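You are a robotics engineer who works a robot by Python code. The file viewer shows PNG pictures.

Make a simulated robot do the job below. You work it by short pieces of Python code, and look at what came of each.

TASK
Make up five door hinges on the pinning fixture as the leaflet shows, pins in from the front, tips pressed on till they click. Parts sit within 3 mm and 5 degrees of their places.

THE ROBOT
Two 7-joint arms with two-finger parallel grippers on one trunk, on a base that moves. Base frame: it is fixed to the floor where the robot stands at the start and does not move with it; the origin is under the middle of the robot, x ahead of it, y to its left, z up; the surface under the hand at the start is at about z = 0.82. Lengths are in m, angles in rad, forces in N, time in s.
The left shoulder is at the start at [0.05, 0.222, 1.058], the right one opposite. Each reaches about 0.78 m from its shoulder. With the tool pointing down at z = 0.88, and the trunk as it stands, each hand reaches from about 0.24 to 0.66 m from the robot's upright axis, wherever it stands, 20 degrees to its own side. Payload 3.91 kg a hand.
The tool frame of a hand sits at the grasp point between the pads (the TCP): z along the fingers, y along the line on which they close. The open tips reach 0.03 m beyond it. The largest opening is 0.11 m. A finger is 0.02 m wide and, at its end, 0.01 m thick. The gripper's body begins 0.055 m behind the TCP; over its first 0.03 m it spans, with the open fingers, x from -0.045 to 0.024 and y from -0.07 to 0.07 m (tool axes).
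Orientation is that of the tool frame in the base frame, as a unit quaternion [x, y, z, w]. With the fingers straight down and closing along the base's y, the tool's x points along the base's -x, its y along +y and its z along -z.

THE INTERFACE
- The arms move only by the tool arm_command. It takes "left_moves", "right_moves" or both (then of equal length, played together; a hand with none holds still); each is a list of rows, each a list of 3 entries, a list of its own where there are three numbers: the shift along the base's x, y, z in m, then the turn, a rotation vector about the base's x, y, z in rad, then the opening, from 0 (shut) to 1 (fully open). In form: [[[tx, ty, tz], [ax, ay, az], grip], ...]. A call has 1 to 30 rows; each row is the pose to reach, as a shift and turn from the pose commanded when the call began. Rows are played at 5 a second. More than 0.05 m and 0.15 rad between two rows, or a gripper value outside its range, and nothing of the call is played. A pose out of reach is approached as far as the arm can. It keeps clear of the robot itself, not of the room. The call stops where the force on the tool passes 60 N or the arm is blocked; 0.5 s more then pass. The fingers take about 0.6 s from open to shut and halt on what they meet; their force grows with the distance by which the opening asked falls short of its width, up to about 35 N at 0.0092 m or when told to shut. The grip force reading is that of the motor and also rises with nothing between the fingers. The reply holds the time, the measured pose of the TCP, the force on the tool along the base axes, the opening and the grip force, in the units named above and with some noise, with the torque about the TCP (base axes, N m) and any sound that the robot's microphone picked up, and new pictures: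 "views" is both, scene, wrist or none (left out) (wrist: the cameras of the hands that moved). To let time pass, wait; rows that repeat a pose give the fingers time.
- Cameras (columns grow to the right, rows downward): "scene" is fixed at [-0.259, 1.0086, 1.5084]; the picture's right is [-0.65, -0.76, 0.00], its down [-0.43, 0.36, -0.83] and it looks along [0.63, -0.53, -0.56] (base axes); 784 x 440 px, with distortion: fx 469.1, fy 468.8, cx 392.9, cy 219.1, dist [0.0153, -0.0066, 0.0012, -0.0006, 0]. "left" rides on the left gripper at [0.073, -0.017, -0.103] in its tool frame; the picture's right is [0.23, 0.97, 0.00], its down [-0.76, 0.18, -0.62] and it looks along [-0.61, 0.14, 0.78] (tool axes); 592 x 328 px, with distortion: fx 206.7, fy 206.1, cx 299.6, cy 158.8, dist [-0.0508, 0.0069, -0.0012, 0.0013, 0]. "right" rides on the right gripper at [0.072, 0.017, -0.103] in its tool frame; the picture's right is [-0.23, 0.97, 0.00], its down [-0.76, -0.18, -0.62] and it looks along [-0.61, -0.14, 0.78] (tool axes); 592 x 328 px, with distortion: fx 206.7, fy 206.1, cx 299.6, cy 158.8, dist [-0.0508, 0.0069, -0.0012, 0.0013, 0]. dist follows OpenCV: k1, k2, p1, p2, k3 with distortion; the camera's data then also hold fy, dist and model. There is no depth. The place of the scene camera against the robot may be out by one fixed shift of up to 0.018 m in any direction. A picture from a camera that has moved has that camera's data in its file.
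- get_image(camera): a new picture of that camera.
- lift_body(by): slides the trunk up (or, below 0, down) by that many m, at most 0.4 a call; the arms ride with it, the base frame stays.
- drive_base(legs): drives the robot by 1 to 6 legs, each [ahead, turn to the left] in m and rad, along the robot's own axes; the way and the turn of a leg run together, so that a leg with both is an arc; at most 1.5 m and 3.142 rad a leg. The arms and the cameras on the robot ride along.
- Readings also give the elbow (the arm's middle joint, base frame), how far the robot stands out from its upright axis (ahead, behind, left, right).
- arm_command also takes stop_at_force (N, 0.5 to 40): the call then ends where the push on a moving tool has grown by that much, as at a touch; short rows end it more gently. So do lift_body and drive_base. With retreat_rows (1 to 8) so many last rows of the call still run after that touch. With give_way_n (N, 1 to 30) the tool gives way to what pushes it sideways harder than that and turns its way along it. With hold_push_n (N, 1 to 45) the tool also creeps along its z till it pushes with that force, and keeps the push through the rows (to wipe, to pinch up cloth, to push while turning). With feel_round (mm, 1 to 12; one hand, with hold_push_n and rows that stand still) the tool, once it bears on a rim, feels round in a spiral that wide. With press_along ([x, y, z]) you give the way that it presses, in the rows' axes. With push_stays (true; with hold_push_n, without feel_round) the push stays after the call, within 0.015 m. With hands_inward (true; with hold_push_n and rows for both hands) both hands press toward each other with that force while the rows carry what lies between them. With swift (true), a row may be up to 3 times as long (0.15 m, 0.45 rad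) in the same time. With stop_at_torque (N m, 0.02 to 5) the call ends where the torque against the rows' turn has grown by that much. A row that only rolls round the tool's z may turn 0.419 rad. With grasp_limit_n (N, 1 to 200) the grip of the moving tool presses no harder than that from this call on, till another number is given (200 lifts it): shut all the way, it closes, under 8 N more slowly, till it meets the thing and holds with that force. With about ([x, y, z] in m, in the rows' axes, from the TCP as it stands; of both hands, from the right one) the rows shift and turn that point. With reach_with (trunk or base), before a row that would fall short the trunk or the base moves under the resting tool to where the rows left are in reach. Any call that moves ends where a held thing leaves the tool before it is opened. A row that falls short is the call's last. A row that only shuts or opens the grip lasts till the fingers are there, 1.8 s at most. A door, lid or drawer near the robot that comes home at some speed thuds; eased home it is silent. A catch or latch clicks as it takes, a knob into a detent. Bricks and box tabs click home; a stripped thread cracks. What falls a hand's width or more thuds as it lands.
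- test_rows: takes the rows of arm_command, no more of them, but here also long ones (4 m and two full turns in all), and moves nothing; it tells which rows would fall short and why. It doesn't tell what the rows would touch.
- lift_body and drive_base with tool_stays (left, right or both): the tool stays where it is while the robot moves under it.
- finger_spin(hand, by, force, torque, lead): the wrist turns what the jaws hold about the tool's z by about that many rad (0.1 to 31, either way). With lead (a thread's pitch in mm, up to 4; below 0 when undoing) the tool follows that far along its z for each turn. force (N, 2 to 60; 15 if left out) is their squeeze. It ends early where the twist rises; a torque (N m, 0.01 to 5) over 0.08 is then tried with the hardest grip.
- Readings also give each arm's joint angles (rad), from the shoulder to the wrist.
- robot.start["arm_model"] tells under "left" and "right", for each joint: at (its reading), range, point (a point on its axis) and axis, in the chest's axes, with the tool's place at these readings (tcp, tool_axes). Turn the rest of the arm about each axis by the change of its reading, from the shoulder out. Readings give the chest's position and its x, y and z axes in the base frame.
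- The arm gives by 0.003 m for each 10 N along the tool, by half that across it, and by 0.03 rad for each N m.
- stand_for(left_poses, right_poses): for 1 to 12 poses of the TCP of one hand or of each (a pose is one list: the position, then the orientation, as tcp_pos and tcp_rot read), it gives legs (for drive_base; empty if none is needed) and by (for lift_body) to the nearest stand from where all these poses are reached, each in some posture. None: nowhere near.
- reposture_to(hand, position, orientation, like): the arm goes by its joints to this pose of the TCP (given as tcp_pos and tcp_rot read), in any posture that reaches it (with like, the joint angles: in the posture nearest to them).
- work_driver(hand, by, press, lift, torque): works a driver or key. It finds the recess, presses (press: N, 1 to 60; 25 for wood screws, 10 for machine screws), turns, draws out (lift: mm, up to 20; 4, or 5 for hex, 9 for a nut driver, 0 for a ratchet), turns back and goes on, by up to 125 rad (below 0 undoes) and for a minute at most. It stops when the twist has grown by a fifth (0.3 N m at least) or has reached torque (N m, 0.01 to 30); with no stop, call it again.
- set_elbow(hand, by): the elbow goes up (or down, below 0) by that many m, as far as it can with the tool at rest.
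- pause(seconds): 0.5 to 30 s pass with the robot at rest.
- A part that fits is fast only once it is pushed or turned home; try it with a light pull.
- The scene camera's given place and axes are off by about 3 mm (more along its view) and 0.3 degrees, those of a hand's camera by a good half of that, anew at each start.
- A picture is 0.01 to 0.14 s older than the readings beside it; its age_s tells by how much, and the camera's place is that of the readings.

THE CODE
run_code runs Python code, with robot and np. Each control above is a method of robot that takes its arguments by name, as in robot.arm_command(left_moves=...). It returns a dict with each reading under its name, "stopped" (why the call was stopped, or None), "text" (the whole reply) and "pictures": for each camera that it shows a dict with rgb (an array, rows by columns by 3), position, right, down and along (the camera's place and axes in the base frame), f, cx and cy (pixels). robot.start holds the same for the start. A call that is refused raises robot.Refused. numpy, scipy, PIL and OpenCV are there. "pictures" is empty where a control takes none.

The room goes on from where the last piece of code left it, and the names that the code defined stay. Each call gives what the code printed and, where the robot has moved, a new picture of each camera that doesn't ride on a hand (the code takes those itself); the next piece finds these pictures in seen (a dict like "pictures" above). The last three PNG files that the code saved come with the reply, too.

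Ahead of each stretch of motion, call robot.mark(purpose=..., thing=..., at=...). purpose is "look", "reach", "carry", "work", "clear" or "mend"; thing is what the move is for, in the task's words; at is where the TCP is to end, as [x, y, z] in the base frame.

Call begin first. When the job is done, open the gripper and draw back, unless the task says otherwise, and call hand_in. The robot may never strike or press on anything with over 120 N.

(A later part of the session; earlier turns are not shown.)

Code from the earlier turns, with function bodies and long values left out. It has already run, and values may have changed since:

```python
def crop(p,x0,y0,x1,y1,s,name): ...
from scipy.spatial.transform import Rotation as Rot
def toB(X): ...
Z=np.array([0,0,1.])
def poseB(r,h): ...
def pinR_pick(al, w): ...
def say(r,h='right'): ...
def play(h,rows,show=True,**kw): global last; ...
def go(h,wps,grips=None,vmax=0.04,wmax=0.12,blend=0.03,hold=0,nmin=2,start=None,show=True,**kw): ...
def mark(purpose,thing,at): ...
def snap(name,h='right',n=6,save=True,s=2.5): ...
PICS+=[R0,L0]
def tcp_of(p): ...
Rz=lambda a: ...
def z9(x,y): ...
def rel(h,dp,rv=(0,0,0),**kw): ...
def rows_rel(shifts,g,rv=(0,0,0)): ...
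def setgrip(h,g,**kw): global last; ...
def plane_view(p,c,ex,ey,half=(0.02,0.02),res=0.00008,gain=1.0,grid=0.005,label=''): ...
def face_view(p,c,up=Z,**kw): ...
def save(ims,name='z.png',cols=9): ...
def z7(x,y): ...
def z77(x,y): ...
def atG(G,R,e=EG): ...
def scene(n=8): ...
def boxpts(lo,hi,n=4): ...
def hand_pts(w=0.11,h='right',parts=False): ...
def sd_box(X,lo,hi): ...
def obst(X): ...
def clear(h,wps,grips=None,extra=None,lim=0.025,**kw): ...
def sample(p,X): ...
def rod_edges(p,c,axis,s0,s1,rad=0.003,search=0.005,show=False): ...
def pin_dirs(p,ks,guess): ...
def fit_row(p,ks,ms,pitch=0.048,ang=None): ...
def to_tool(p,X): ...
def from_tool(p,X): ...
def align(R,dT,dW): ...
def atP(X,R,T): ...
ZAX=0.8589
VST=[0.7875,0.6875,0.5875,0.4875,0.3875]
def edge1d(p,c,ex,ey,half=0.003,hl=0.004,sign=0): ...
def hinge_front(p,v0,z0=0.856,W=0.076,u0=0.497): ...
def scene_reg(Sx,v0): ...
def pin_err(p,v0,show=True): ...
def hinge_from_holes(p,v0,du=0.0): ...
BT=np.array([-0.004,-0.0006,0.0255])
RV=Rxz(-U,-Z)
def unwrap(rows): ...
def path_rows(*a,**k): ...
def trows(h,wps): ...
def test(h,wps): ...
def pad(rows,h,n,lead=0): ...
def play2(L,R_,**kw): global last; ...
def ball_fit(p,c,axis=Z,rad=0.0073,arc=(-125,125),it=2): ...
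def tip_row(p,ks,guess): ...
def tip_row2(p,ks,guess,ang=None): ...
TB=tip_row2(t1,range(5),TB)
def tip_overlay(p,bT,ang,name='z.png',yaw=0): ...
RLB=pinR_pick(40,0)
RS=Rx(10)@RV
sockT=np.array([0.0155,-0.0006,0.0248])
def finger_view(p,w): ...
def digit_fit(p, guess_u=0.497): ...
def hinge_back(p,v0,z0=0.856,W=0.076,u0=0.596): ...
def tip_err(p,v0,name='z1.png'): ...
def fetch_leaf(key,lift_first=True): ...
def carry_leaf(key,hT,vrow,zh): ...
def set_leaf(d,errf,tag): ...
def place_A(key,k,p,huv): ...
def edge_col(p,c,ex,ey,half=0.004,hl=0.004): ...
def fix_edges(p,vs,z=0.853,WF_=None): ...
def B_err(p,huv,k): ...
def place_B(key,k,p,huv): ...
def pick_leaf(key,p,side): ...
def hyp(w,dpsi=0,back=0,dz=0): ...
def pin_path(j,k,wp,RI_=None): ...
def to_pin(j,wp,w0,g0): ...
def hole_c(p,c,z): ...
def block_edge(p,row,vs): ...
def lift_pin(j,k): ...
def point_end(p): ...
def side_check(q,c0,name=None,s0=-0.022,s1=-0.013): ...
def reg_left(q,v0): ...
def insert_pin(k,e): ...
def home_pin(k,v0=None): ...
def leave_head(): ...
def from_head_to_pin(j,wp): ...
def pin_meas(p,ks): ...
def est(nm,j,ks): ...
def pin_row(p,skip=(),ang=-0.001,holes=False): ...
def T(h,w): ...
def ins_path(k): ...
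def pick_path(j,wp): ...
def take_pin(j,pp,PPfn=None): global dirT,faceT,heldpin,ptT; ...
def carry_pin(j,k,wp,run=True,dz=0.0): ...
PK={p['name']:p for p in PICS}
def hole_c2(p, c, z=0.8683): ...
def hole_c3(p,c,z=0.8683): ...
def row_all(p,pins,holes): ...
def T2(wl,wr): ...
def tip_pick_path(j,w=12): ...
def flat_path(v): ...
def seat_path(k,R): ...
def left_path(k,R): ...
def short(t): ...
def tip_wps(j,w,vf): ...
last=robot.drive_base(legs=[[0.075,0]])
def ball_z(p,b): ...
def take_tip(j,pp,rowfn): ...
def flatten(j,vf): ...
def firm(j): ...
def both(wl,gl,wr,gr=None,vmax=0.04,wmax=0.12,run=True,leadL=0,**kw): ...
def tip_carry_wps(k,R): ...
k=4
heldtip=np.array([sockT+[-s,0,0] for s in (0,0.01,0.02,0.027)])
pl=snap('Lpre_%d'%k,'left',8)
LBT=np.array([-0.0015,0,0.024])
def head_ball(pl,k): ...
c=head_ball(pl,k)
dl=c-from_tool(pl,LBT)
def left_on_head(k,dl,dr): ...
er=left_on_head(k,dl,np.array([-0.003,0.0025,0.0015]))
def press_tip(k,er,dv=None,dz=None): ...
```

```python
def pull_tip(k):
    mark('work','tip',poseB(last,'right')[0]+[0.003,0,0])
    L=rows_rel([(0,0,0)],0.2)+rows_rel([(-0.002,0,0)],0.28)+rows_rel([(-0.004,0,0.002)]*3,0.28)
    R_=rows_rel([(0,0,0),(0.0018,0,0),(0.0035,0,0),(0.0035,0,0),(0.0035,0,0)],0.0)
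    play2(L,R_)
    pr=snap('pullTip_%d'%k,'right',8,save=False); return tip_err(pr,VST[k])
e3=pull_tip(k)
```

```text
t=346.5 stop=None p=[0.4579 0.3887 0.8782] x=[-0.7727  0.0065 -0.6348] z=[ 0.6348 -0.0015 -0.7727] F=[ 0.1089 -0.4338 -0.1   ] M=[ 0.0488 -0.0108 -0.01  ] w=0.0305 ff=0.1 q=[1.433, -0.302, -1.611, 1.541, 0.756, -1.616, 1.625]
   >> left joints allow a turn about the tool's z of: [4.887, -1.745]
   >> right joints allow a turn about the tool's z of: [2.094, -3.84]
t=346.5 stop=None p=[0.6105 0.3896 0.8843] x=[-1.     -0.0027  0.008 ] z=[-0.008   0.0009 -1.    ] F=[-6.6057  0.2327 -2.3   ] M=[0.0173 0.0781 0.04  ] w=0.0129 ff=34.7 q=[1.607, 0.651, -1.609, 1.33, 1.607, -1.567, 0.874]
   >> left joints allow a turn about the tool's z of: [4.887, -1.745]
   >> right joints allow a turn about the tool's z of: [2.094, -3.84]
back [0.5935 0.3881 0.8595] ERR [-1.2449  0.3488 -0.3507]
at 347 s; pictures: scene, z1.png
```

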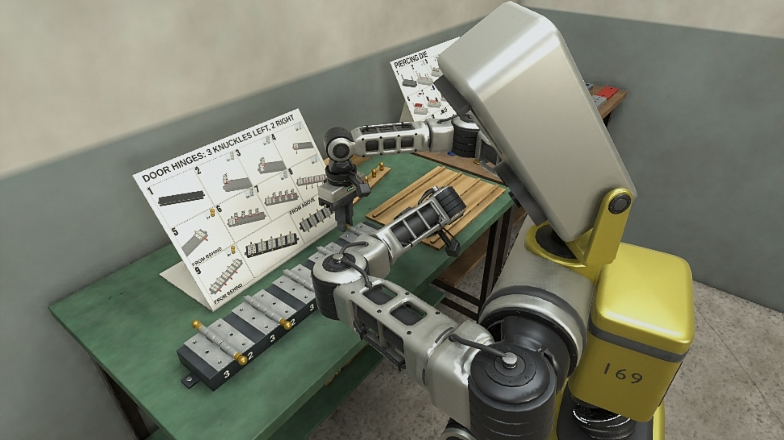

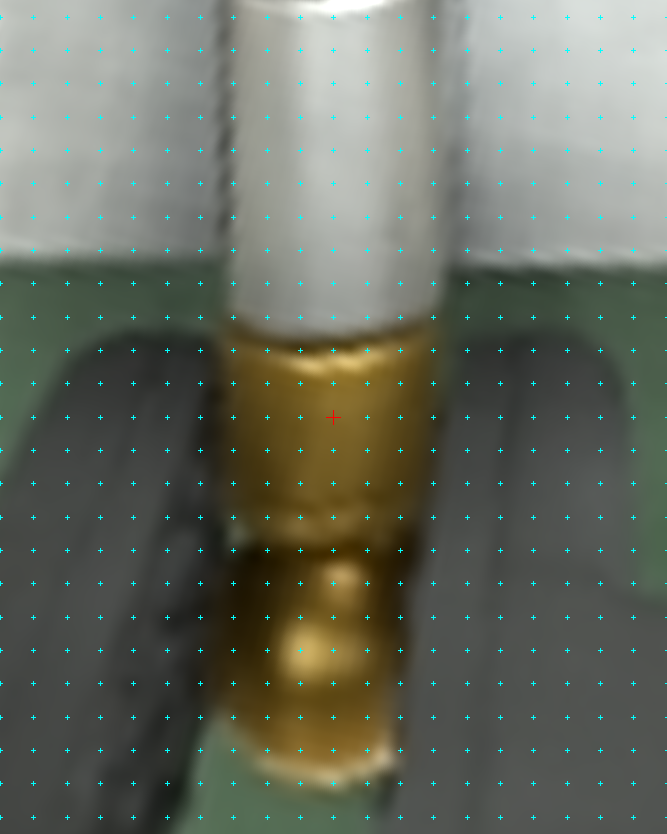

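```python
def release_tip():
    p0,_=poseB(last,'right'); mark('clear','tip',p0+[0,0,0.04])
    play('right',rows_rel([(-0.002,0,0)],0.2)+rows_rel([(-0.002,0,0.001)],0.28),show=False)
def to_next_tip(j,knext,w=12,run=True,RLn=None):
    RLn=RLB if RLn is None else RLn
    p0,R0_=poseB(last,'right'); pl0,Rl0=poseB(last,'left'); RT_=pinR_pick(50,w); b=TB[j]
    wr=[(p0+[0.002,0,0.04],R0_),((0.625,min(p0[1]-0.03,0.30),0.935),pinR_pick(15 if p0[1]>0.45 else 8,0)),atP(b-0.06*RT_[:,2]+[0,0.01,0.004],pinR_pick(44,w),BT),atP(b-0.035*RT_[:,2],RT_,BT)]
    wl=[(pl0+[-0.018,0,0.012],Rl0),atG((0.446,VST[knext]-0.015,0.880),RLn),atG((0.462,VST[knext],ZAX+0.006),RLn)]
    clear('right',wr,[0.28]*4,lim=0.02,blend=0.02); clear('left',wl,[0.28]*3,lim=0.02)
    if run: mark('reach','tip',atP(b,RT_,BT)[0])
    both(wl,[0.28]*3,wr,[0.28]*4,run=run)
    if run: return snap('preTip%d'%j,'right',8)
pl0,_=poseB(last,'left'); 
# clearance of the left fingers to the pin heads on the way
def head_clear(wl):
    rows=path_rows('left',wl,[0.28]*len(wl)); p0,R0_=poseB(last,'left'); out=[]
    for a,b,g_ in rows:
        p=p0+toB(a);R=Rot.from_rotvec(toB(b)).as_matrix()@R0_
        fg=np.vstack([boxpts((-.01,s*0.0155,-0.03),(.01,s*0.0265,0.03),7) for s in (1,-1)])@R.T+p
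        out.append(min(np.linalg.norm(fg-[0.4775,v,ZAX],axis=1).min()-0.0073 for v in VST))
    print('finger to heads mm',np.round(np.array(out)*1000,1))
head_clear([(pl0+[-0.018,0,0.012],RLB),atG((0.446,VST[3]-0.015,0.880),RLB),atG((0.462,VST[3],ZAX+0.006),RLB)])
to_next_tip(2,3,run=False)
```

```text
finger to heads mm [ 9.3 11.5 25.6 14.2  9.9  9.6]
12 rows; near: {('finger', 'fixture'): (np.float64(0.0071), 0)}
6 rows; near: {('finger', 'fixture'): (np.float64(0.0192), 5)}
12 rows; every row is in reach
at 347 s; pictures: scene
```

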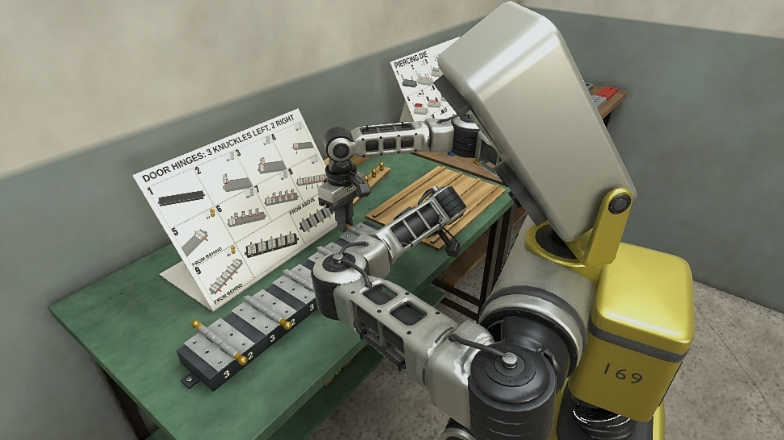

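```python
def both(wl,gl,wr,gr=None,vmax=0.04,wmax=0.12,run=True,leadL=0,bl=0.015,**kw):
    L=path_rows('left',wl,gl,vmax=vmax,wmax=wmax,blend=bl); R_=path_rows('right',wr,gr,vmax=vmax,wmax=wmax,blend=0.02)
    n=max(len(L)+leadL,len(R_))
    if len(L)+leadL<n: L=path_rows('left',wl,gl,vmax=vmax,wmax=wmax,nmin=n-leadL,blend=bl)
    if len(R_)<n: R_=path_rows('right',wr,gr,vmax=vmax,wmax=wmax,blend=0.02,nmin=n)
    L=pad(L,'left',n,leadL); R_=pad(R_,'right',n)
    p0,R0_=poseB(last,'left'); out=[]
    for a,b,g_ in L:
        p=p0+toB(a);R=Rot.from_rotvec(toB(b)).as_matrix()@R0_
        fg=np.vstack([boxpts((-.01,s*0.0155,-0.03),(.01,s*0.0265,0.03),7) for s in (1,-1)])@R.T+p
        out.append(min(np.linalg.norm(fg-[0.4775,v,ZAX],axis=1).min()-0.0073 for v in VST))
    print('left fingers to heads mm',np.round(np.array(out)*1000))
    t=robot.test_rows(left_moves=L[:30],right_moves=R_[:30])['text']; print(n,'rows;',t)
    if run:
        assert 'every row' in t and min(out)>0.006
        play2(L,R_,**kw)
def to_next_tip(j,knext,w=12,run=True,RLn=None):
    RLn=RLB if RLn is None else RLn
    p0,R0_=poseB(last,'right'); pl0,Rl0=poseB(last,'left'); RT_=pinR_pick(50,w); b=TB[j]
    wr=[(p0+[0.002,0,0.04],R0_),((0.625,min(p0[1]-0.03,0.30),0.935),pinR_pick(15 if p0[1]>0.45 else 8,0)),atP(b-0.06*RT_[:,2]+[0,0.01,0.004],pinR_pick(44,w),BT),atP(b-0.035*RT_[:,2],RT_,BT)]
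    wl=[(pl0+[-0.027,0,0.018],Rl0),atG((0.443,VST[knext]-0.008,0.880),RLn),atG((0.462,VST[knext],ZAX+0.006),RLn)]
    clear('right',wr,[0.28]*4,lim=0.02,blend=0.02); clear('left',wl,[0.28]*3,lim=0.02)
    if run: mark('reach','tip',atP(b,RT_,BT)[0])
    both(wl,[0.28]*3,wr,[0.28]*4,run=run)
    if run: return snap('preTip%d'%j,'right',8)
release_tip()
pp=to_next_tip(2,3)
```

```text
12 rows; near: {('finger', 'fixture'): (np.float64(0.0085), 0)}
6 rows; near: {('finger', 'fixture'): (np.float64(0.0192), 5)}
left fingers to heads mm [ 7. 13. 19. 21. 22. 28. 25. 23. 20. 14. 10. 10.]
12 rows; every row is in reach
t=349.9 stop=None p=[0.4479 0.4873 0.8821] x=[-0.7635  0.0018 -0.6458] z=[ 0.6458 -0.0015 -0.7635] F=[-0.3577 -0.2281 -0.1   ] M=[-0.0043 -0.0195  0.02  ] w=0.0305 ff=0.0 q=[1.431, 0.026, -1.606, 1.913, 0.728, -1.655, 1.655]
   >> left joints allow a turn about the tool's z of: [5.061, -2.269]
   >> right joints allow a turn about the tool's z of: [2.618, -3.316]
t=349.9 stop=None p=[0.6896 0.1534 0.8813] x=[-0.6325 -0.1338 -0.7629] z=[ 0.7464  0.158  -0.6465] F=[-0.1192 -0.076   0.6   ] M=[-0.0119 -0.0076  0.01  ] w=0.0308 ff=0.1 q=[1.395, 1.335, -1.567, 1.534, 1.255, -0.56, 0.365]
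   >> left joints allow a turn about the tool's z of: [5.061, -2.269]
   >> right joints allow a turn about the tool's z of: [2.618, -3.316]
at 350 s; pictures: scene, right_cam.png
```

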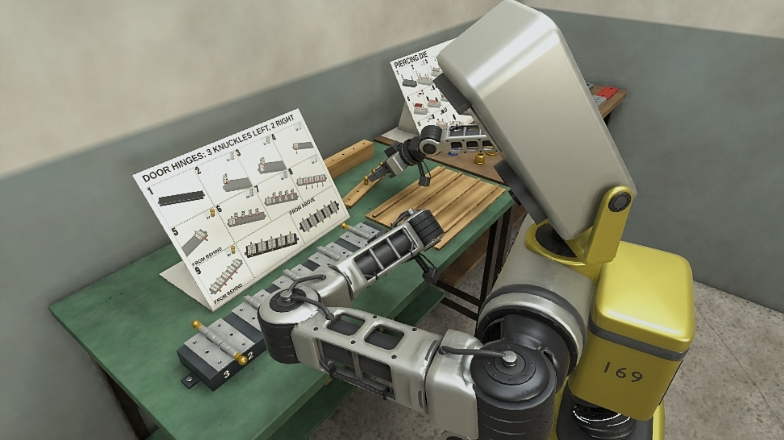

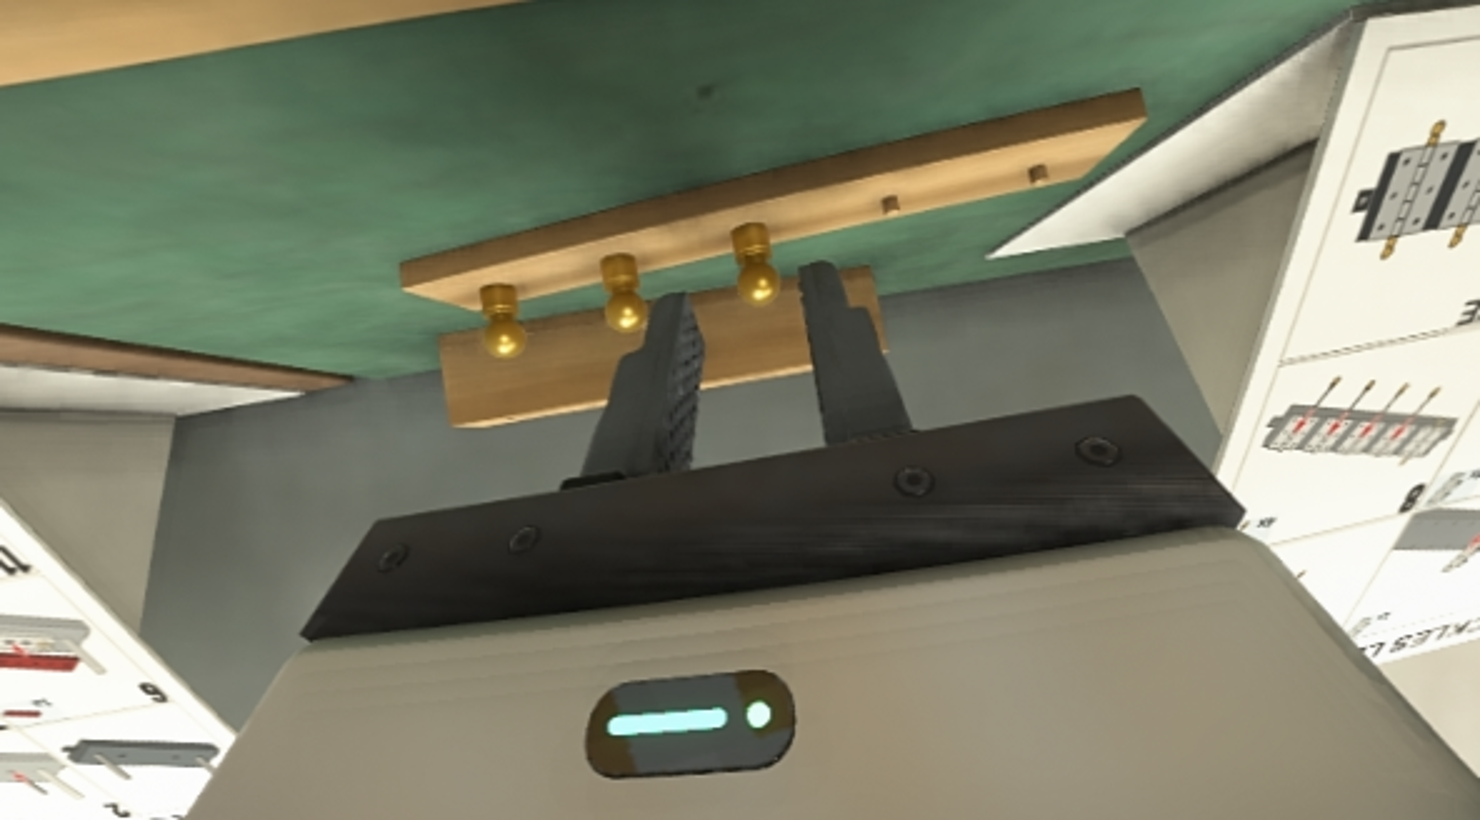

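```python
bT2=take_tip(2,pp,lambda p: tip_row2(p,[2,3,4],TB,ang=0.193))
```

```text
2 [0.7362 0.1628 0.832 ] 12.65 -1.13
3 [0.7456 0.1157 0.832 ] 12.45 -1.23
4 [0.7551 0.0689 0.832 ] 12.5 -1.6
row [0.7188 0.2571 0.    ] [-0.0505  0.107  -0.0597  0.    ]
shift [ 24.8378   7.2169 -21.5547]
t=351.7 stop=None p=[0.7147 0.1599 0.862 ] x=[-0.6362 -0.1329 -0.76  ] z=[ 0.7439  0.1555 -0.65  ] F=[-0.8235 -0.9444  0.4   ] M=[0.0086 0.0391 0.    ] w=0.0308 ff=0.0 q=[1.36, 1.237, -1.571, 1.407, 1.274, -0.518, 0.337]
   >> right joints allow a turn about the tool's z of: [2.618, -3.316]
2 [0.7362 0.1632 0.832 ] 12.6 -1.55
3 [0.7458 0.1161 0.832 ] 12.6 -1.6
4 [0.7553 0.069  0.832 ] 12.55 -1.78
row [0.7183 0.2574 0.    ] [-0.0291  0.0629 -0.0362  0.    ]
ball in tool [-0.0037 -0.0005  0.0273] err [0.348  0.0715 1.8203]
t=353.8 stop=None p=[0.7143 0.1596 0.8602] x=[-0.6362 -0.1329 -0.76  ] z=[ 0.7439  0.1555 -0.65  ] F=[-0.2713  0.1625  0.4   ] M=[-0.0141 -0.0174 -0.04  ] w=0.0136 ff=6.3 q=[1.356, 1.232, -1.569, 1.401, 1.278, -0.515, 0.332]
   >> right joints allow a turn about the tool's z of: [2.618, -3.316]
bT [-0.0037 -0.0006  0.026 ]
at 354 s; pictures: scene, z.png
```

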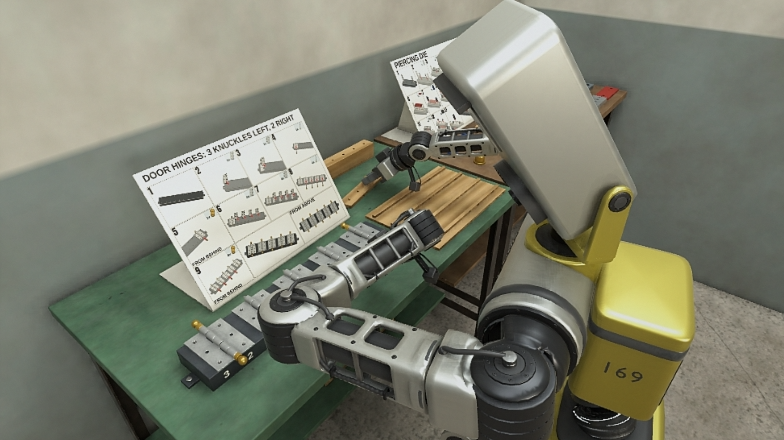

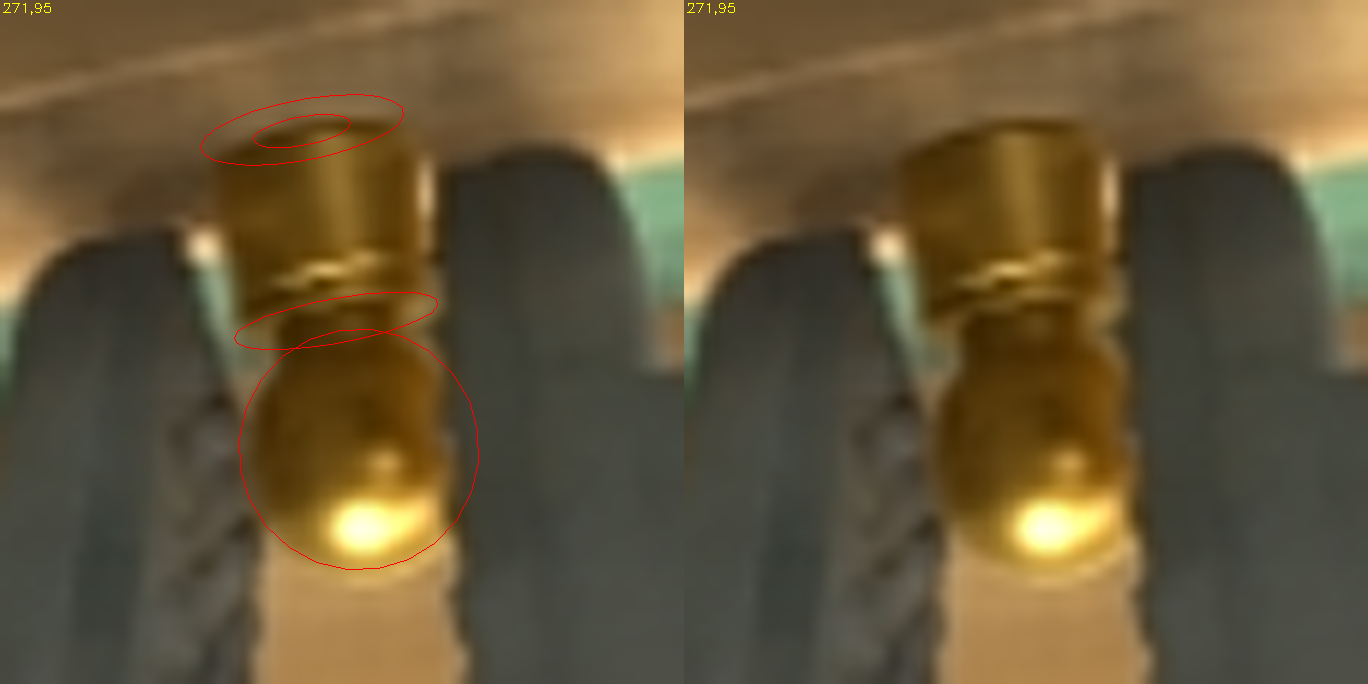

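```python
def flatten(j,vf):
    p0,R0_=poseB(last,'right'); b=p0+R0_@BT
    out=[(p0+[0,0,0.014],R0_),atP((0.5*(b[0]+0.655),0.5*(vf+b[1]),0.864),pinR_pick(22,4),BT),atP((0.660,vf,0.843),RV,BT)]
    mark('carry','tip',out[-1][0])
    clear('right',out,lim=0.012,blend=0.012); t=T('right',out+flat_path(vf)); assert 'every row' in t,t
    go('right',out,vmax=0.03,wmax=0.13,blend=0.012)
    p=snap('preFlat%d'%j,'right',4,save=False); assert 0.012<last['right_width']<0.015
    mark('work','tip',atP((0.68,vf,0.825),RV,BT)[0])
    dz=0.8508-np.mean([poseB(last,'right')[0][2],tcp_of(p)[0][2],out[-1][0][2]])-0.0024
    print('dz',dz)
    sh=[(0.004,0,-0.004),(0.008,0,-0.008),(0.012,0,-0.0115),(0.0155,0,-0.014),(0.018,0,-0.0155),(0.0195,0,-0.0172),(0.0205,0,0.5*(dz-0.0172)),(0.021,0,dz)]
    r=play('right',rows_rel(sh,0.0),stop_at_force=3.0)
    p=snap('flat%d'%j,'right',8,save=False)
    tip_overlay(p,BT,0,name='z.png')
flatten(2,0.185)
```

```text
10 rows; near: {}
t=356.2 stop=None p=[0.6548 0.1862 0.8675] x=[-1.      0.0013 -0.008 ] z=[ 0.008  -0.0009 -1.    ] F=[-0.5426  0.3249 -0.1   ] M=[ 0.0098 -0.0022 -0.03  ] w=0.0136 ff=6.8 q=[1.583, 0.908, -1.628, 1.031, 1.6, -1.525, 0.325]
   >> right joints allow a turn about the tool's z of: [2.618, -3.316]
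dz -0.01968077421420948
t=358.6 stop=stopped in row 8 (right hand): the force on the tool changed by as much as was asked; the commanded pose now lies on the row's line, as far along as the tool got p=[0.6759 0.1863 0.8496] x=[-1.      0.0013 -0.008 ] z=[ 0.008  -0.0009 -1.    ] F=[-0.2281  0.3577  0.9   ] M=[ 0.0076 -0.0119 -0.04  ] w=0.0136 ff=6.3 q=[1.539, 0.812, -1.62, 0.85, 1.6, -1.494, 0.239]
   >> right joints allow a turn about the tool's z of: [2.793, -3.142]
   >> stopped in row 8 (right hand): the force on the tool changed by as much as was asked; the commanded pose now lies on the row's line, as far along as the tool got
at 359 s; pictures: scene, z.png
```

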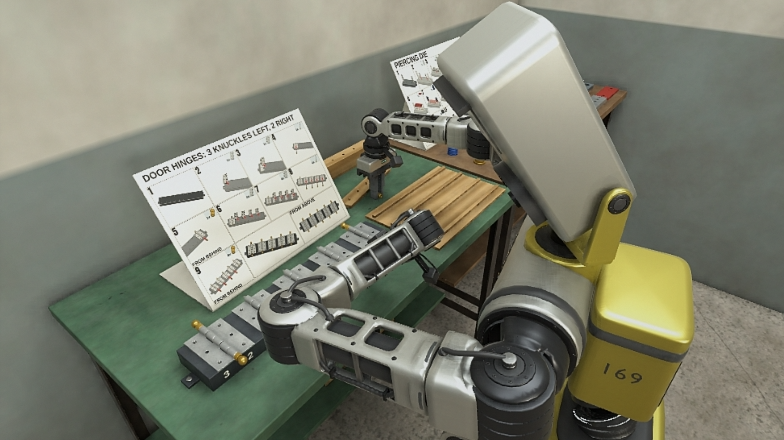

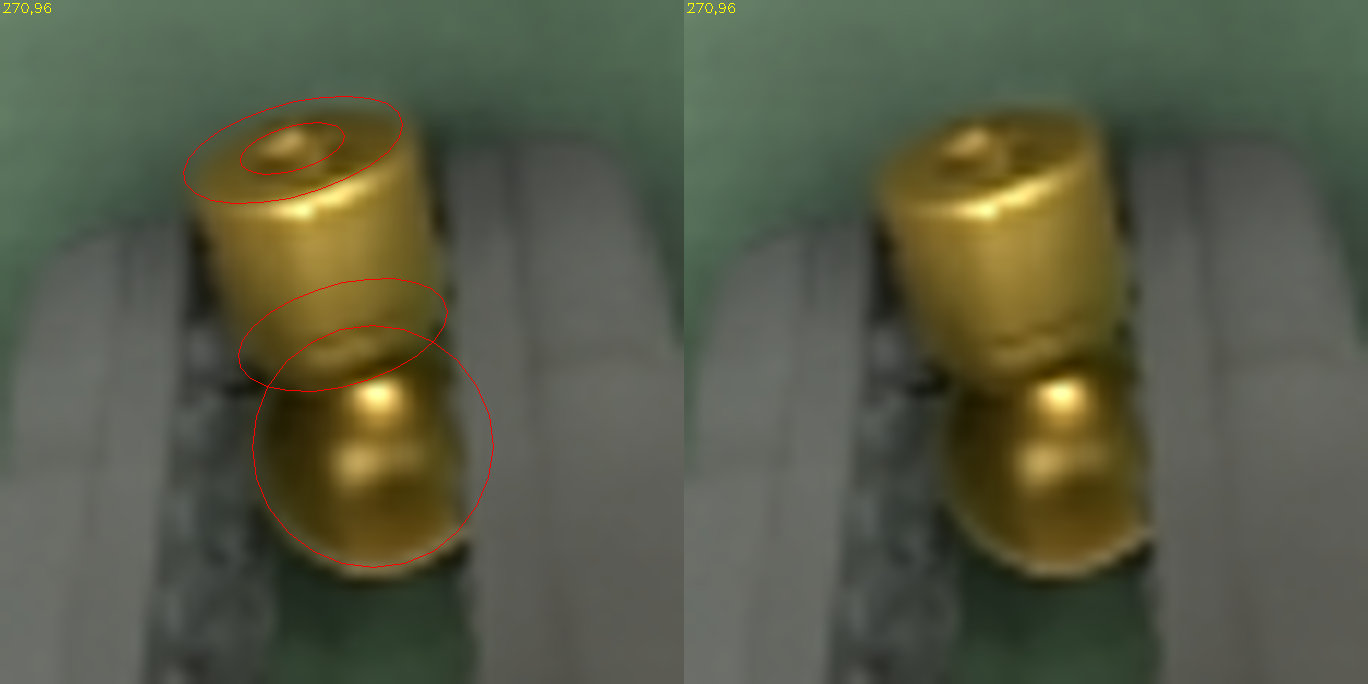

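```python
def carry_tip(k,R=RV):
    wr=tip_carry_wps(k,R); mark('carry','tip',atP((0.596,VST[k],ZAX),R,sockT)[0])
    clear('right',wr,extra=heldtip,lim=0.022,blend=0.02); t=T('right',wr+[atP((0.593,VST[k],ZAX),R,sockT)]); assert 'every row' in t,t
    go('right',wr,vmax=0.04,blend=0.015)
def look_station(k):
    pr=snap('hovTip_%d'%k,'right',8,save=False); pl=snap('Lpre_%d'%k,'left',8)
    er=tip_err(pr,VST[k]); c=head_ball(pl,k); dl=c-from_tool(pl,LBT); print('dl',dl*1000)
    ex=np.cross(c-toB(pl['position']),Z)
    save([plane_view(pl,c,ex,np.cross(ex,c-toB(pl['position'])),half=(0.02,0.02),res=0.0001,grid=0.007)],'ball.png')
    return er,dl
play('right',rows_rel([(0,0,0)]*2,0.0),grasp_limit_n=200); assert 0.0115<last['right_width']<0.0135
k=3; carry_tip(k); er,dl=look_station(k)
```

```text
t=359.3 stop=None p=[0.6759 0.1861 0.8496] x=[-1.      0.0013 -0.008 ] z=[ 0.008  -0.0009 -1.    ] F=[ 1.1829 -0.6714 -0.3   ] M=[-0.0326  0.0379 -0.05  ] w=0.0128 ff=34.6 q=[1.539, 0.812, -1.62, 0.85, 1.6, -1.494, 0.239]
   >> right joints allow a turn about the tool's z of: [2.793, -3.142]
12 rows; near: {('finger', 'table'): (np.float64(0.0143), 0), ('held', 'table'): (np.float64(0.0195), 0), ('held', 'fixture'): (np.float64(0.0165), 11)}
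t=362.1 stop=None p=[0.6274 0.4878 0.882 ] x=[-1.      0.0033  0.004 ] z=[-0.004   0.0004 -1.    ] F=[ 0.1633 -0.6506 -0.4   ] M=[-0.0162 -0.0271  0.03  ] w=0.0128 ff=35.2 q=[1.592, 0.333, -1.595, 1.038, 1.599, -1.566, 0.908]
   >> right joints allow a turn about the tool's z of: [2.094, -3.84]
back [0.594  0.4868 0.859 ] ERR [-18.6466   2.2471   0.3916]
scales [1.0163 1.0173] face 0.4942 ball [0.4752 0.4894 0.8607] r 7.04 fit 0.52 inTool [-0.0068  0.0017  0.0346]
dl [10.8747  1.7602 -4.6724]
at 362 s; pictures: scene, left_cam.png, z1.png, ball.png
```

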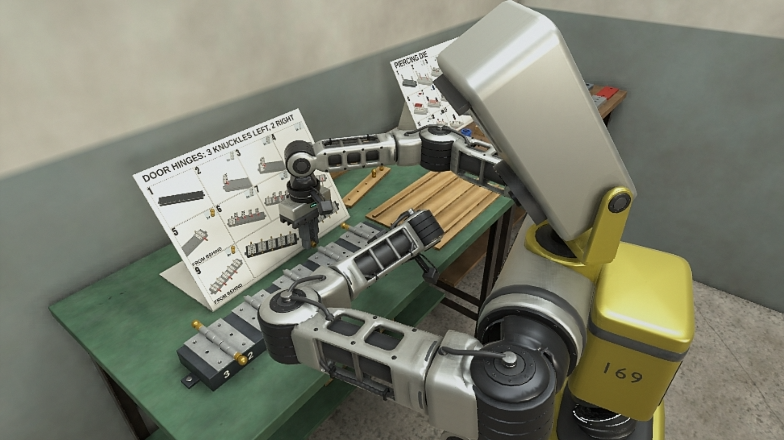

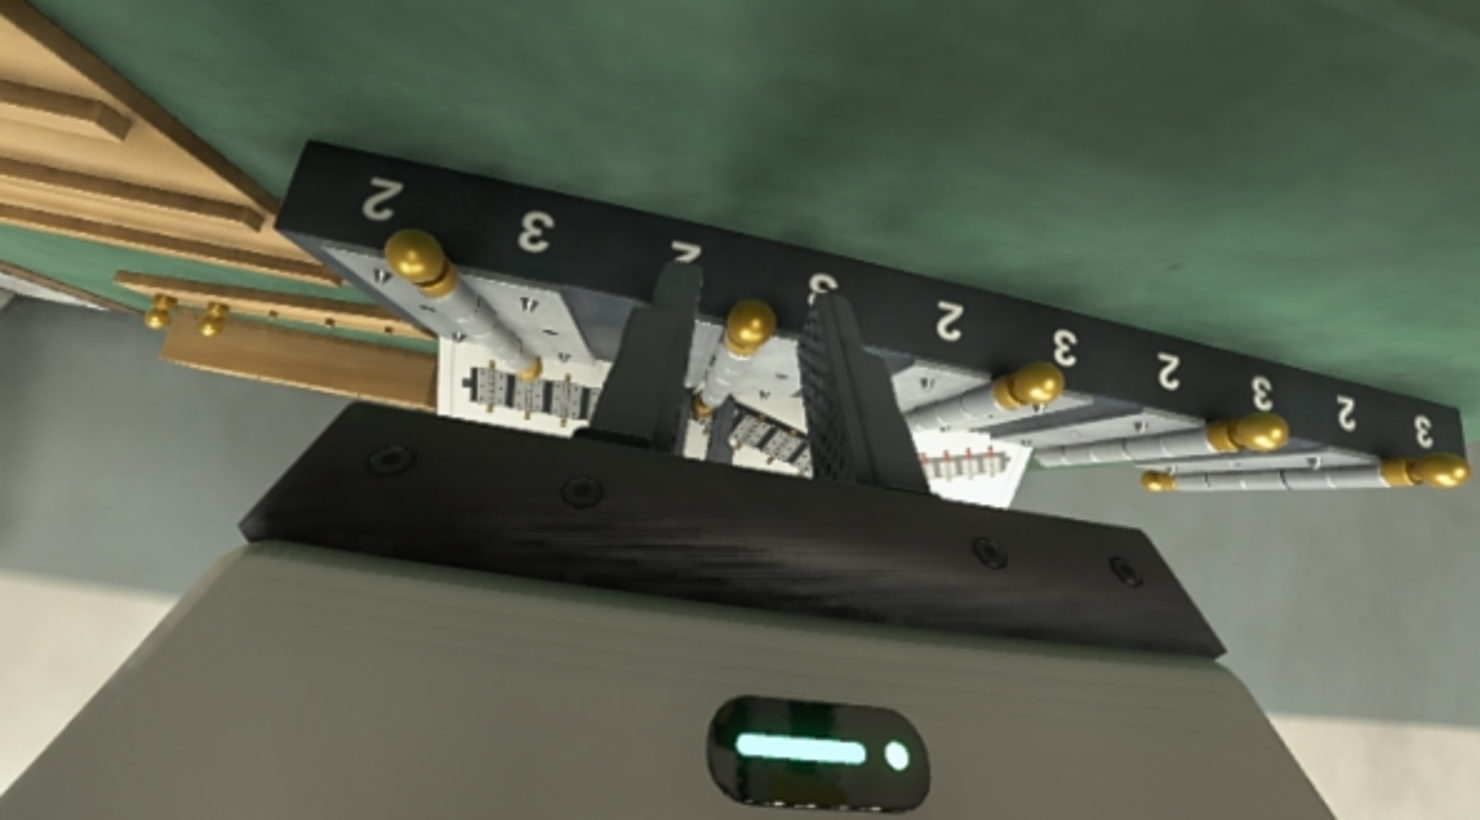

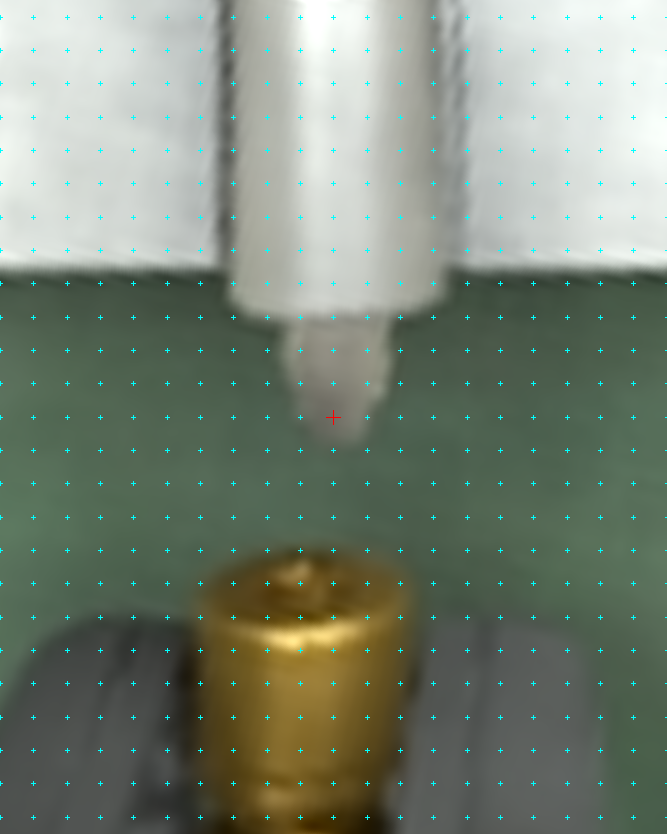

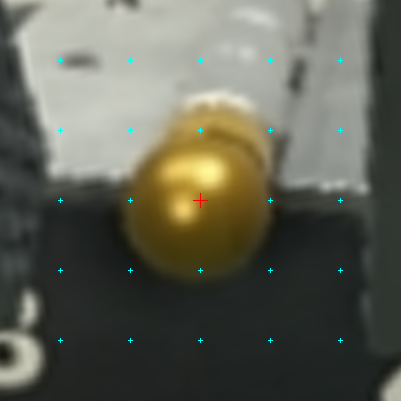

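```python
def head_ball(pl,k):
    D=digit_fit(pl); o=toB(pl['position'])
    good={i:d[0] for i,d in D.items() if i not in (2*k,2*k+1) and d[1]>1100 and abs(d[0][1]-o[1])<0.2}
    sc=[(good[i][1]-good[i+4][1])/0.2 for i in good if i+4 in good and i<2*k<i+4]
    if not sc: sc=[(good[i][1]-good[i+2][1])/0.1 for i in good if i+2 in good]
    uf=o[0]+(0.497-o[0])/np.mean(sc) if sc else 0.4965
    c,r_,er=ball_fit(pl,np.array([0.478,VST[k],ZAX]),axis=-Z,arc=(-130,130))
    s=(uf-0.019-o[0])/(c[0]-o[0]); c=o+(c-o)*s
    print('scales',np.round(sc,4),'face',round(uf,4),'ball',c,'r',round(r_*s*1000,2),'fit',round(er,2),'inTool',to_tool(pl,c)); return c
pl=PICS[-1]; c=head_ball(pl,k); dl=c-from_tool(pl,LBT); print(dl*1000)
assert 0.009<dl[0]<0.016
dl[1]-=0.0004
er=left_on_head(k,dl,np.array([-0.004,0.0017,0.0003]))
```

```text
scales [1.0178 1.0167] face 0.4941 ball [0.4751 0.4894 0.8607] r 7.04 fit 0.52 inTool [-0.0068  0.0017  0.0345]
[10.8096  1.7521 -4.6488]
t=363.8 stop=None p=[0.4597 0.4871 0.8768] x=[-0.763   0.0004 -0.6464] z=[ 0.6464  0.0011 -0.763 ] F=[ 0.4882 -0.108  -0.5   ] M=[ 0.0098 -0.0022 -0.08  ] w=0.0127 ff=34.8 q=[1.426, 0.033, -1.609, 1.88, 0.719, -1.625, 1.63]
   >> left joints allow a turn about the tool's z of: [4.887, -2.269]
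   >> right joints allow a turn about the tool's z of: [2.094, -3.84]
t=363.8 stop=None p=[0.6247 0.489  0.8856] x=[-1.      0.0033  0.004 ] z=[-0.004   0.0004 -1.    ] F=[ 0.2921  0.8571 -0.1   ] M=[-0.0152  0.0238 -0.03  ] w=0.0128 ff=35.1 q=[1.593, 0.337, -1.592, 1.059, 1.599, -1.569, 0.923]
   >> left joints allow a turn about the tool's z of: [4.887, -2.269]
   >> right joints allow a turn about the tool's z of: [2.094, -3.84]
back [0.5939 0.4877 0.858 ] ERR [-14.3535   0.2242  -1.7805]
at 364 s; pictures: scene, z1.png, Lat.png
```

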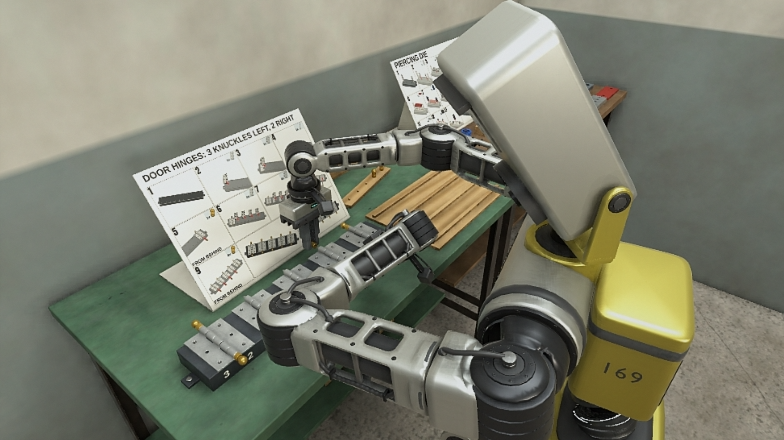

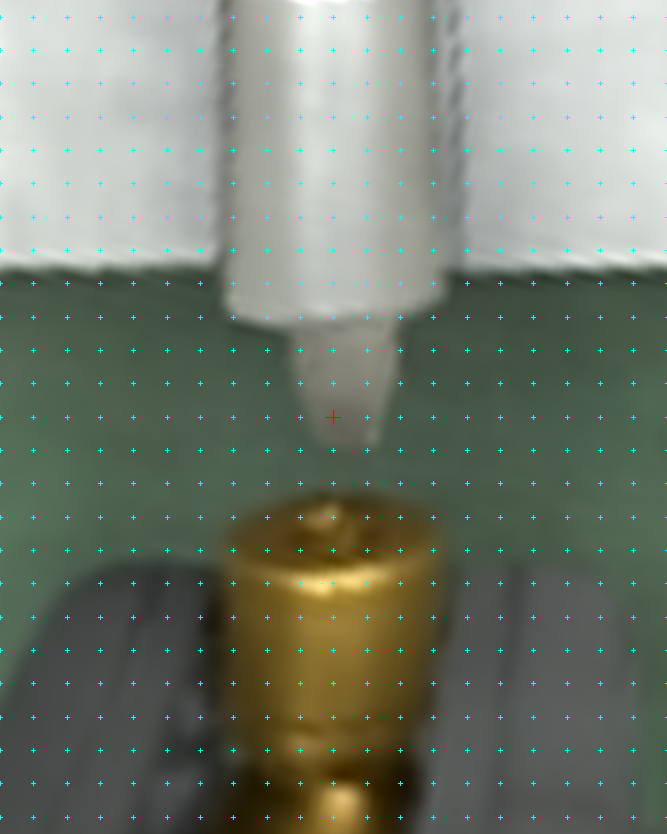

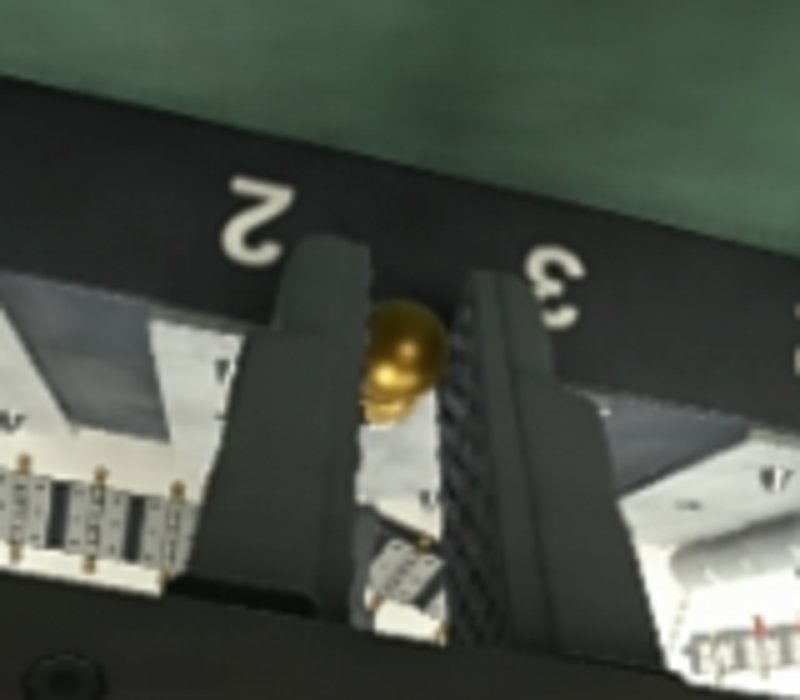

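```python
e2=press_tip(k,er,dv=0.0006,dz=-0.0011)
```

```text
t=365.0 stop=None p=[0.462  0.4873 0.8773] x=[-0.7739 -0.0003 -0.6333] z=[ 0.6333  0.0032 -0.7739] F=[-13.1035   0.9536   0.5   ] M=[0.0226 0.2408 0.1   ] w=0.0128 ff=34.8 q=[1.426, 0.031, -1.6, 1.861, 0.738, -1.618, 1.611]
   >> left joints allow a turn about the tool's z of: [5.061, -2.269]
t=367.6 stop=stopped in row 10 (right hand): the force on the tool changed by as much as was asked; the commanded pose now lies on the row's line, as far along as the tool got p=[0.6113 0.4888 0.8849] x=[-1.      0.0033 -0.0084] z=[ 0.0084  0.0031 -1.    ] F=[ 0.5962  0.3802 -0.4   ] M=[0.0162 0.0271 0.06  ] w=0.0127 ff=35.5 q=[1.592, 0.377, -1.588, 1.162, 1.587, -1.562, 0.99]
   >> right joints allow a turn about the tool's z of: [1.92, -3.84]
   >> heard: snap
   >> stopped in row 10 (right hand): the force on the tool changed by as much as was asked; the commanded pose now lies on the row's line, as far along as the tool got
t=367.6 stop=stopped in row 10 (right hand): the force on the tool changed by as much as was asked; the commanded pose now lies on the row's line, as far along as the tool got p=[0.4625 0.4874 0.877 ] x=[-0.7739 -0.0003 -0.6333] z=[ 0.6333  0.0032 -0.7739] F=[ 0.6178  0.4778 -0.7   ] M=[-0.0336 -0.013   0.    ] w=0.0126 ff=34.8 q=[1.424, 0.033, -1.599, 1.862, 0.737, -1.621, 1.611]
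   >> right joints allow a turn about the tool's z of: [1.92, -3.84]
   >> heard: snap
   >> stopped in row 10 (right hand): the force on the tool changed by as much as was asked; the commanded pose now lies on the row's line, as far along as the tool got
['heard: snap']
back [0.5951 0.4882 0.8577] ERR [-1.1443 -0.0392 -1.1854]
at 368 s; pictures: scene, z1.png
```

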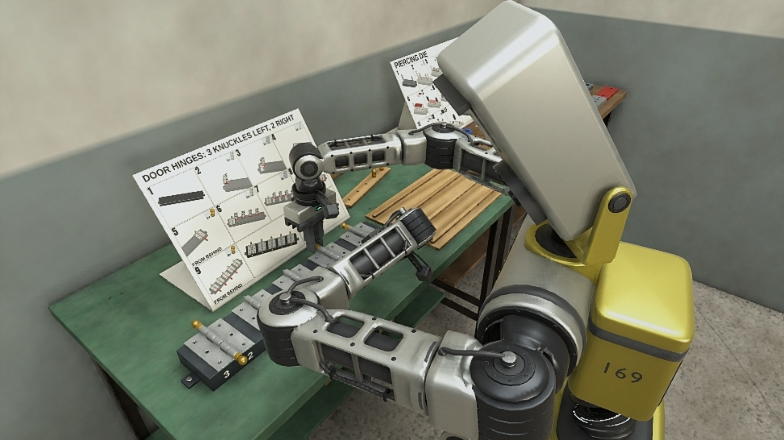

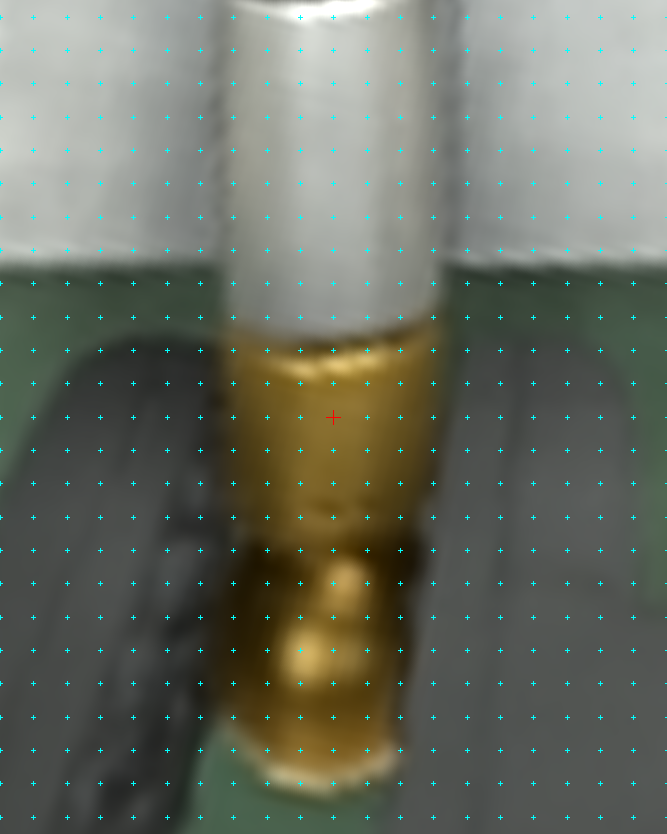

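```python
e3=pull_tip(k)
for dpsi in (0,8,12,16,20):
    print('=== ',dpsi)
    for j in (3,4): print(' pick',j,short(T('right',hyp([((0.625,0.30,0.935),pinR_pick(15,0))]+tip_pick_path(j)[1:]+flat_path(0.16),dpsi,0))))
    for kk in (2,1):
        for nm,R in (('RV',RV),('RS',RS)):
            print(' st',kk,nm,short(T2(hyp(left_path(kk,RLB),dpsi,0),hyp(seat_path(kk,R),dpsi,0))))
```

```text
t=368.8 stop=None p=[0.4569 0.4886 0.8789] x=[-0.7739 -0.0003 -0.6333] z=[ 0.6333  0.0032 -0.7739] F=[-0.4986 -0.4018 -0.2   ] M=[ 0.0174 -0.0141 -0.01  ] w=0.0309 ff=0.1 q=[1.424, 0.033, -1.595, 1.878, 0.738, -1.634, 1.618]
   >> left joints allow a turn about the tool's z of: [5.061, -2.269]
   >> right joints allow a turn about the tool's z of: [1.92, -3.84]
t=368.8 stop=None p=[0.6113 0.4902 0.8824] x=[-0.9999 -0.0027  0.0139] z=[-0.0139  0.0015 -0.9999] F=[-6.7562 -1.3727 -0.3   ] M=[-0.0338  0.1713  0.11  ] w=0.0127 ff=34.5 q=[1.587, 0.36, -1.583, 1.124, 1.599, -1.576, 0.96]
   >> left joints allow a turn about the tool's z of: [5.061, -2.269]
   >> right joints allow a turn about the tool's z of: [1.92, -3.84]
back [0.5942 0.4874 0.8586] ERR [-1.3325 -0.695  -0.0684]
===  0
 pick 3 ok
 pick 4 ok
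 st 2 RV ok
 st 2 RS ok
 st 1 RV right hand would fall short: row 1, 2, 3 (row 1: the arm is stretched; short by 0.036 m and 0.0 rad)
 st 1 RS right hand would fall short: row 1, 2, 3 (row 1: joint 4 at its end (1 is at the shoulder); short by 0.005 m and 0.0 rad)
===  8
 pick 3 ok
 pick 4 ok
 st 2 RV ok
 st 2 RS ok
 st 1 RV right hand would fall short: row 2 (row 2: the arm is stretched; short by 0.04 m and 0.0 rad; the last pose is in reach with the trunk moved by -0.05 m)
 st 1 RS ok
===  12
 pick 3 ok
 pick 4 ok
 st 2 RV ok
 st 2 RS ok
 st 1 RV ok
 st 1 RS ok
===  16
 pick 3 ok
 pick 4 ok
 st 2 RV ok
 st 2 RS ok
 st 1 RV ok
 st 1 RS ok
===  20
 pick 3 ok
 pick 4 ok
 st 2 RV ok
 st 2 RS ok
 st 1 RV ok
 st 1 RS ok
at 369 s; pictures: scene, z1.png
```

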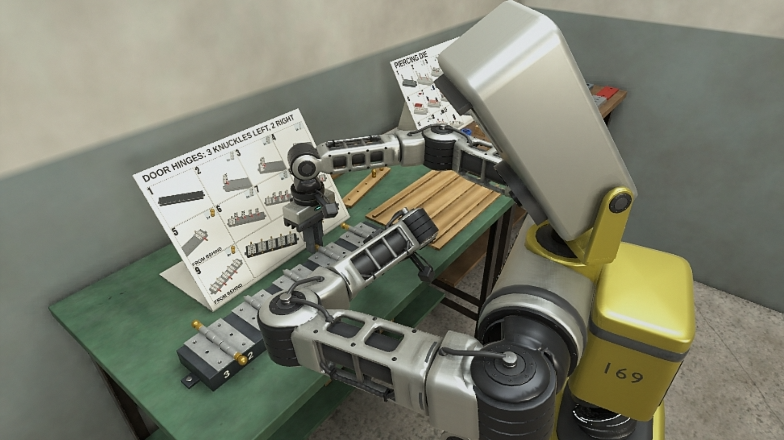

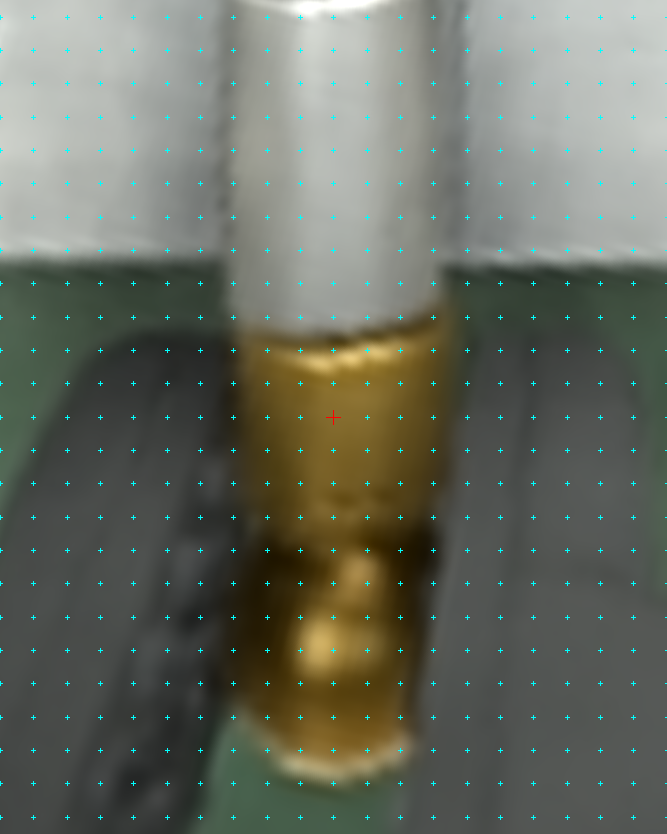

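```python
def to_tip_only(j,wl,w=12):
    p0,R0_=poseB(last,'right'); RT_=pinR_pick(50,w); b=TB[j]
    wr=[(p0+[0.002,0,0.04],R0_),((0.615,0.5*(p0[1]+0.30),0.935),RV),((0.625,0.27,0.935),pinR_pick(15,0)),atP(b-0.06*RT_[:,2]+[0,0.01,0.004],pinR_pick(44,w),BT),atP(b-0.035*RT_[:,2],RT_,BT)]
    clear('right',wr,[0.28]*5,lim=0.02,blend=0.02); clear('left',wl,[0.28]*len(wl),lim=0.02)
    mark('reach','tip',atP(b,RT_,BT)[0])
    both(wl,[0.28]*len(wl),wr,[0.28]*5)
    return snap('preTip%d'%j,'right',8)
release_tip()
pl0,Rl0=poseB(last,'left')
pp=to_tip_only(3,[(pl0+[-0.025,0,0.02],Rz(-7)@Rl0)])
```

```text
14 rows; near: {('finger', 'fixture'): (np.float64(0.0088), 0)}
2 rows; near: {}
left fingers to heads mm [ 7.  8.  8. 10. 11. 12. 13. 15. 16. 18. 20. 22. 24. 24.]
14 rows; every row is in reach
t=372.6 stop=None p=[0.4345 0.4877 0.8989] x=[-0.7678  0.0962 -0.6334] z=[ 0.6286 -0.078  -0.7738] F=[ 0.076  -0.1192  0.    ] M=[-0.0379 -0.0326 -0.02  ] w=0.0309 ff=0.0 q=[1.445, 0.079, -1.566, 2.002, 0.768, -1.625, 1.56]
   >> left joints allow a turn about the tool's z of: [5.061, -2.443]
   >> right joints allow a turn about the tool's z of: [2.967, -2.967]
t=372.6 stop=None p=[0.6956 0.1015 0.882 ] x=[-0.6284 -0.125  -0.7678] z=[ 0.7513  0.1583 -0.6407] F=[-0.4234  0.4009  0.    ] M=[-0.0315 -0.0033 -0.01  ] w=0.0307 ff=0.0 q=[1.326, 1.356, -1.492, 1.384, 1.52, -0.529, 0.044]
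   >> left joints allow a turn about the tool's z of: [5.061, -2.443]
   >> right joints allow a turn about the tool's z of: [2.967, -2.967]
at 373 s; pictures: scene, right_cam.png
```

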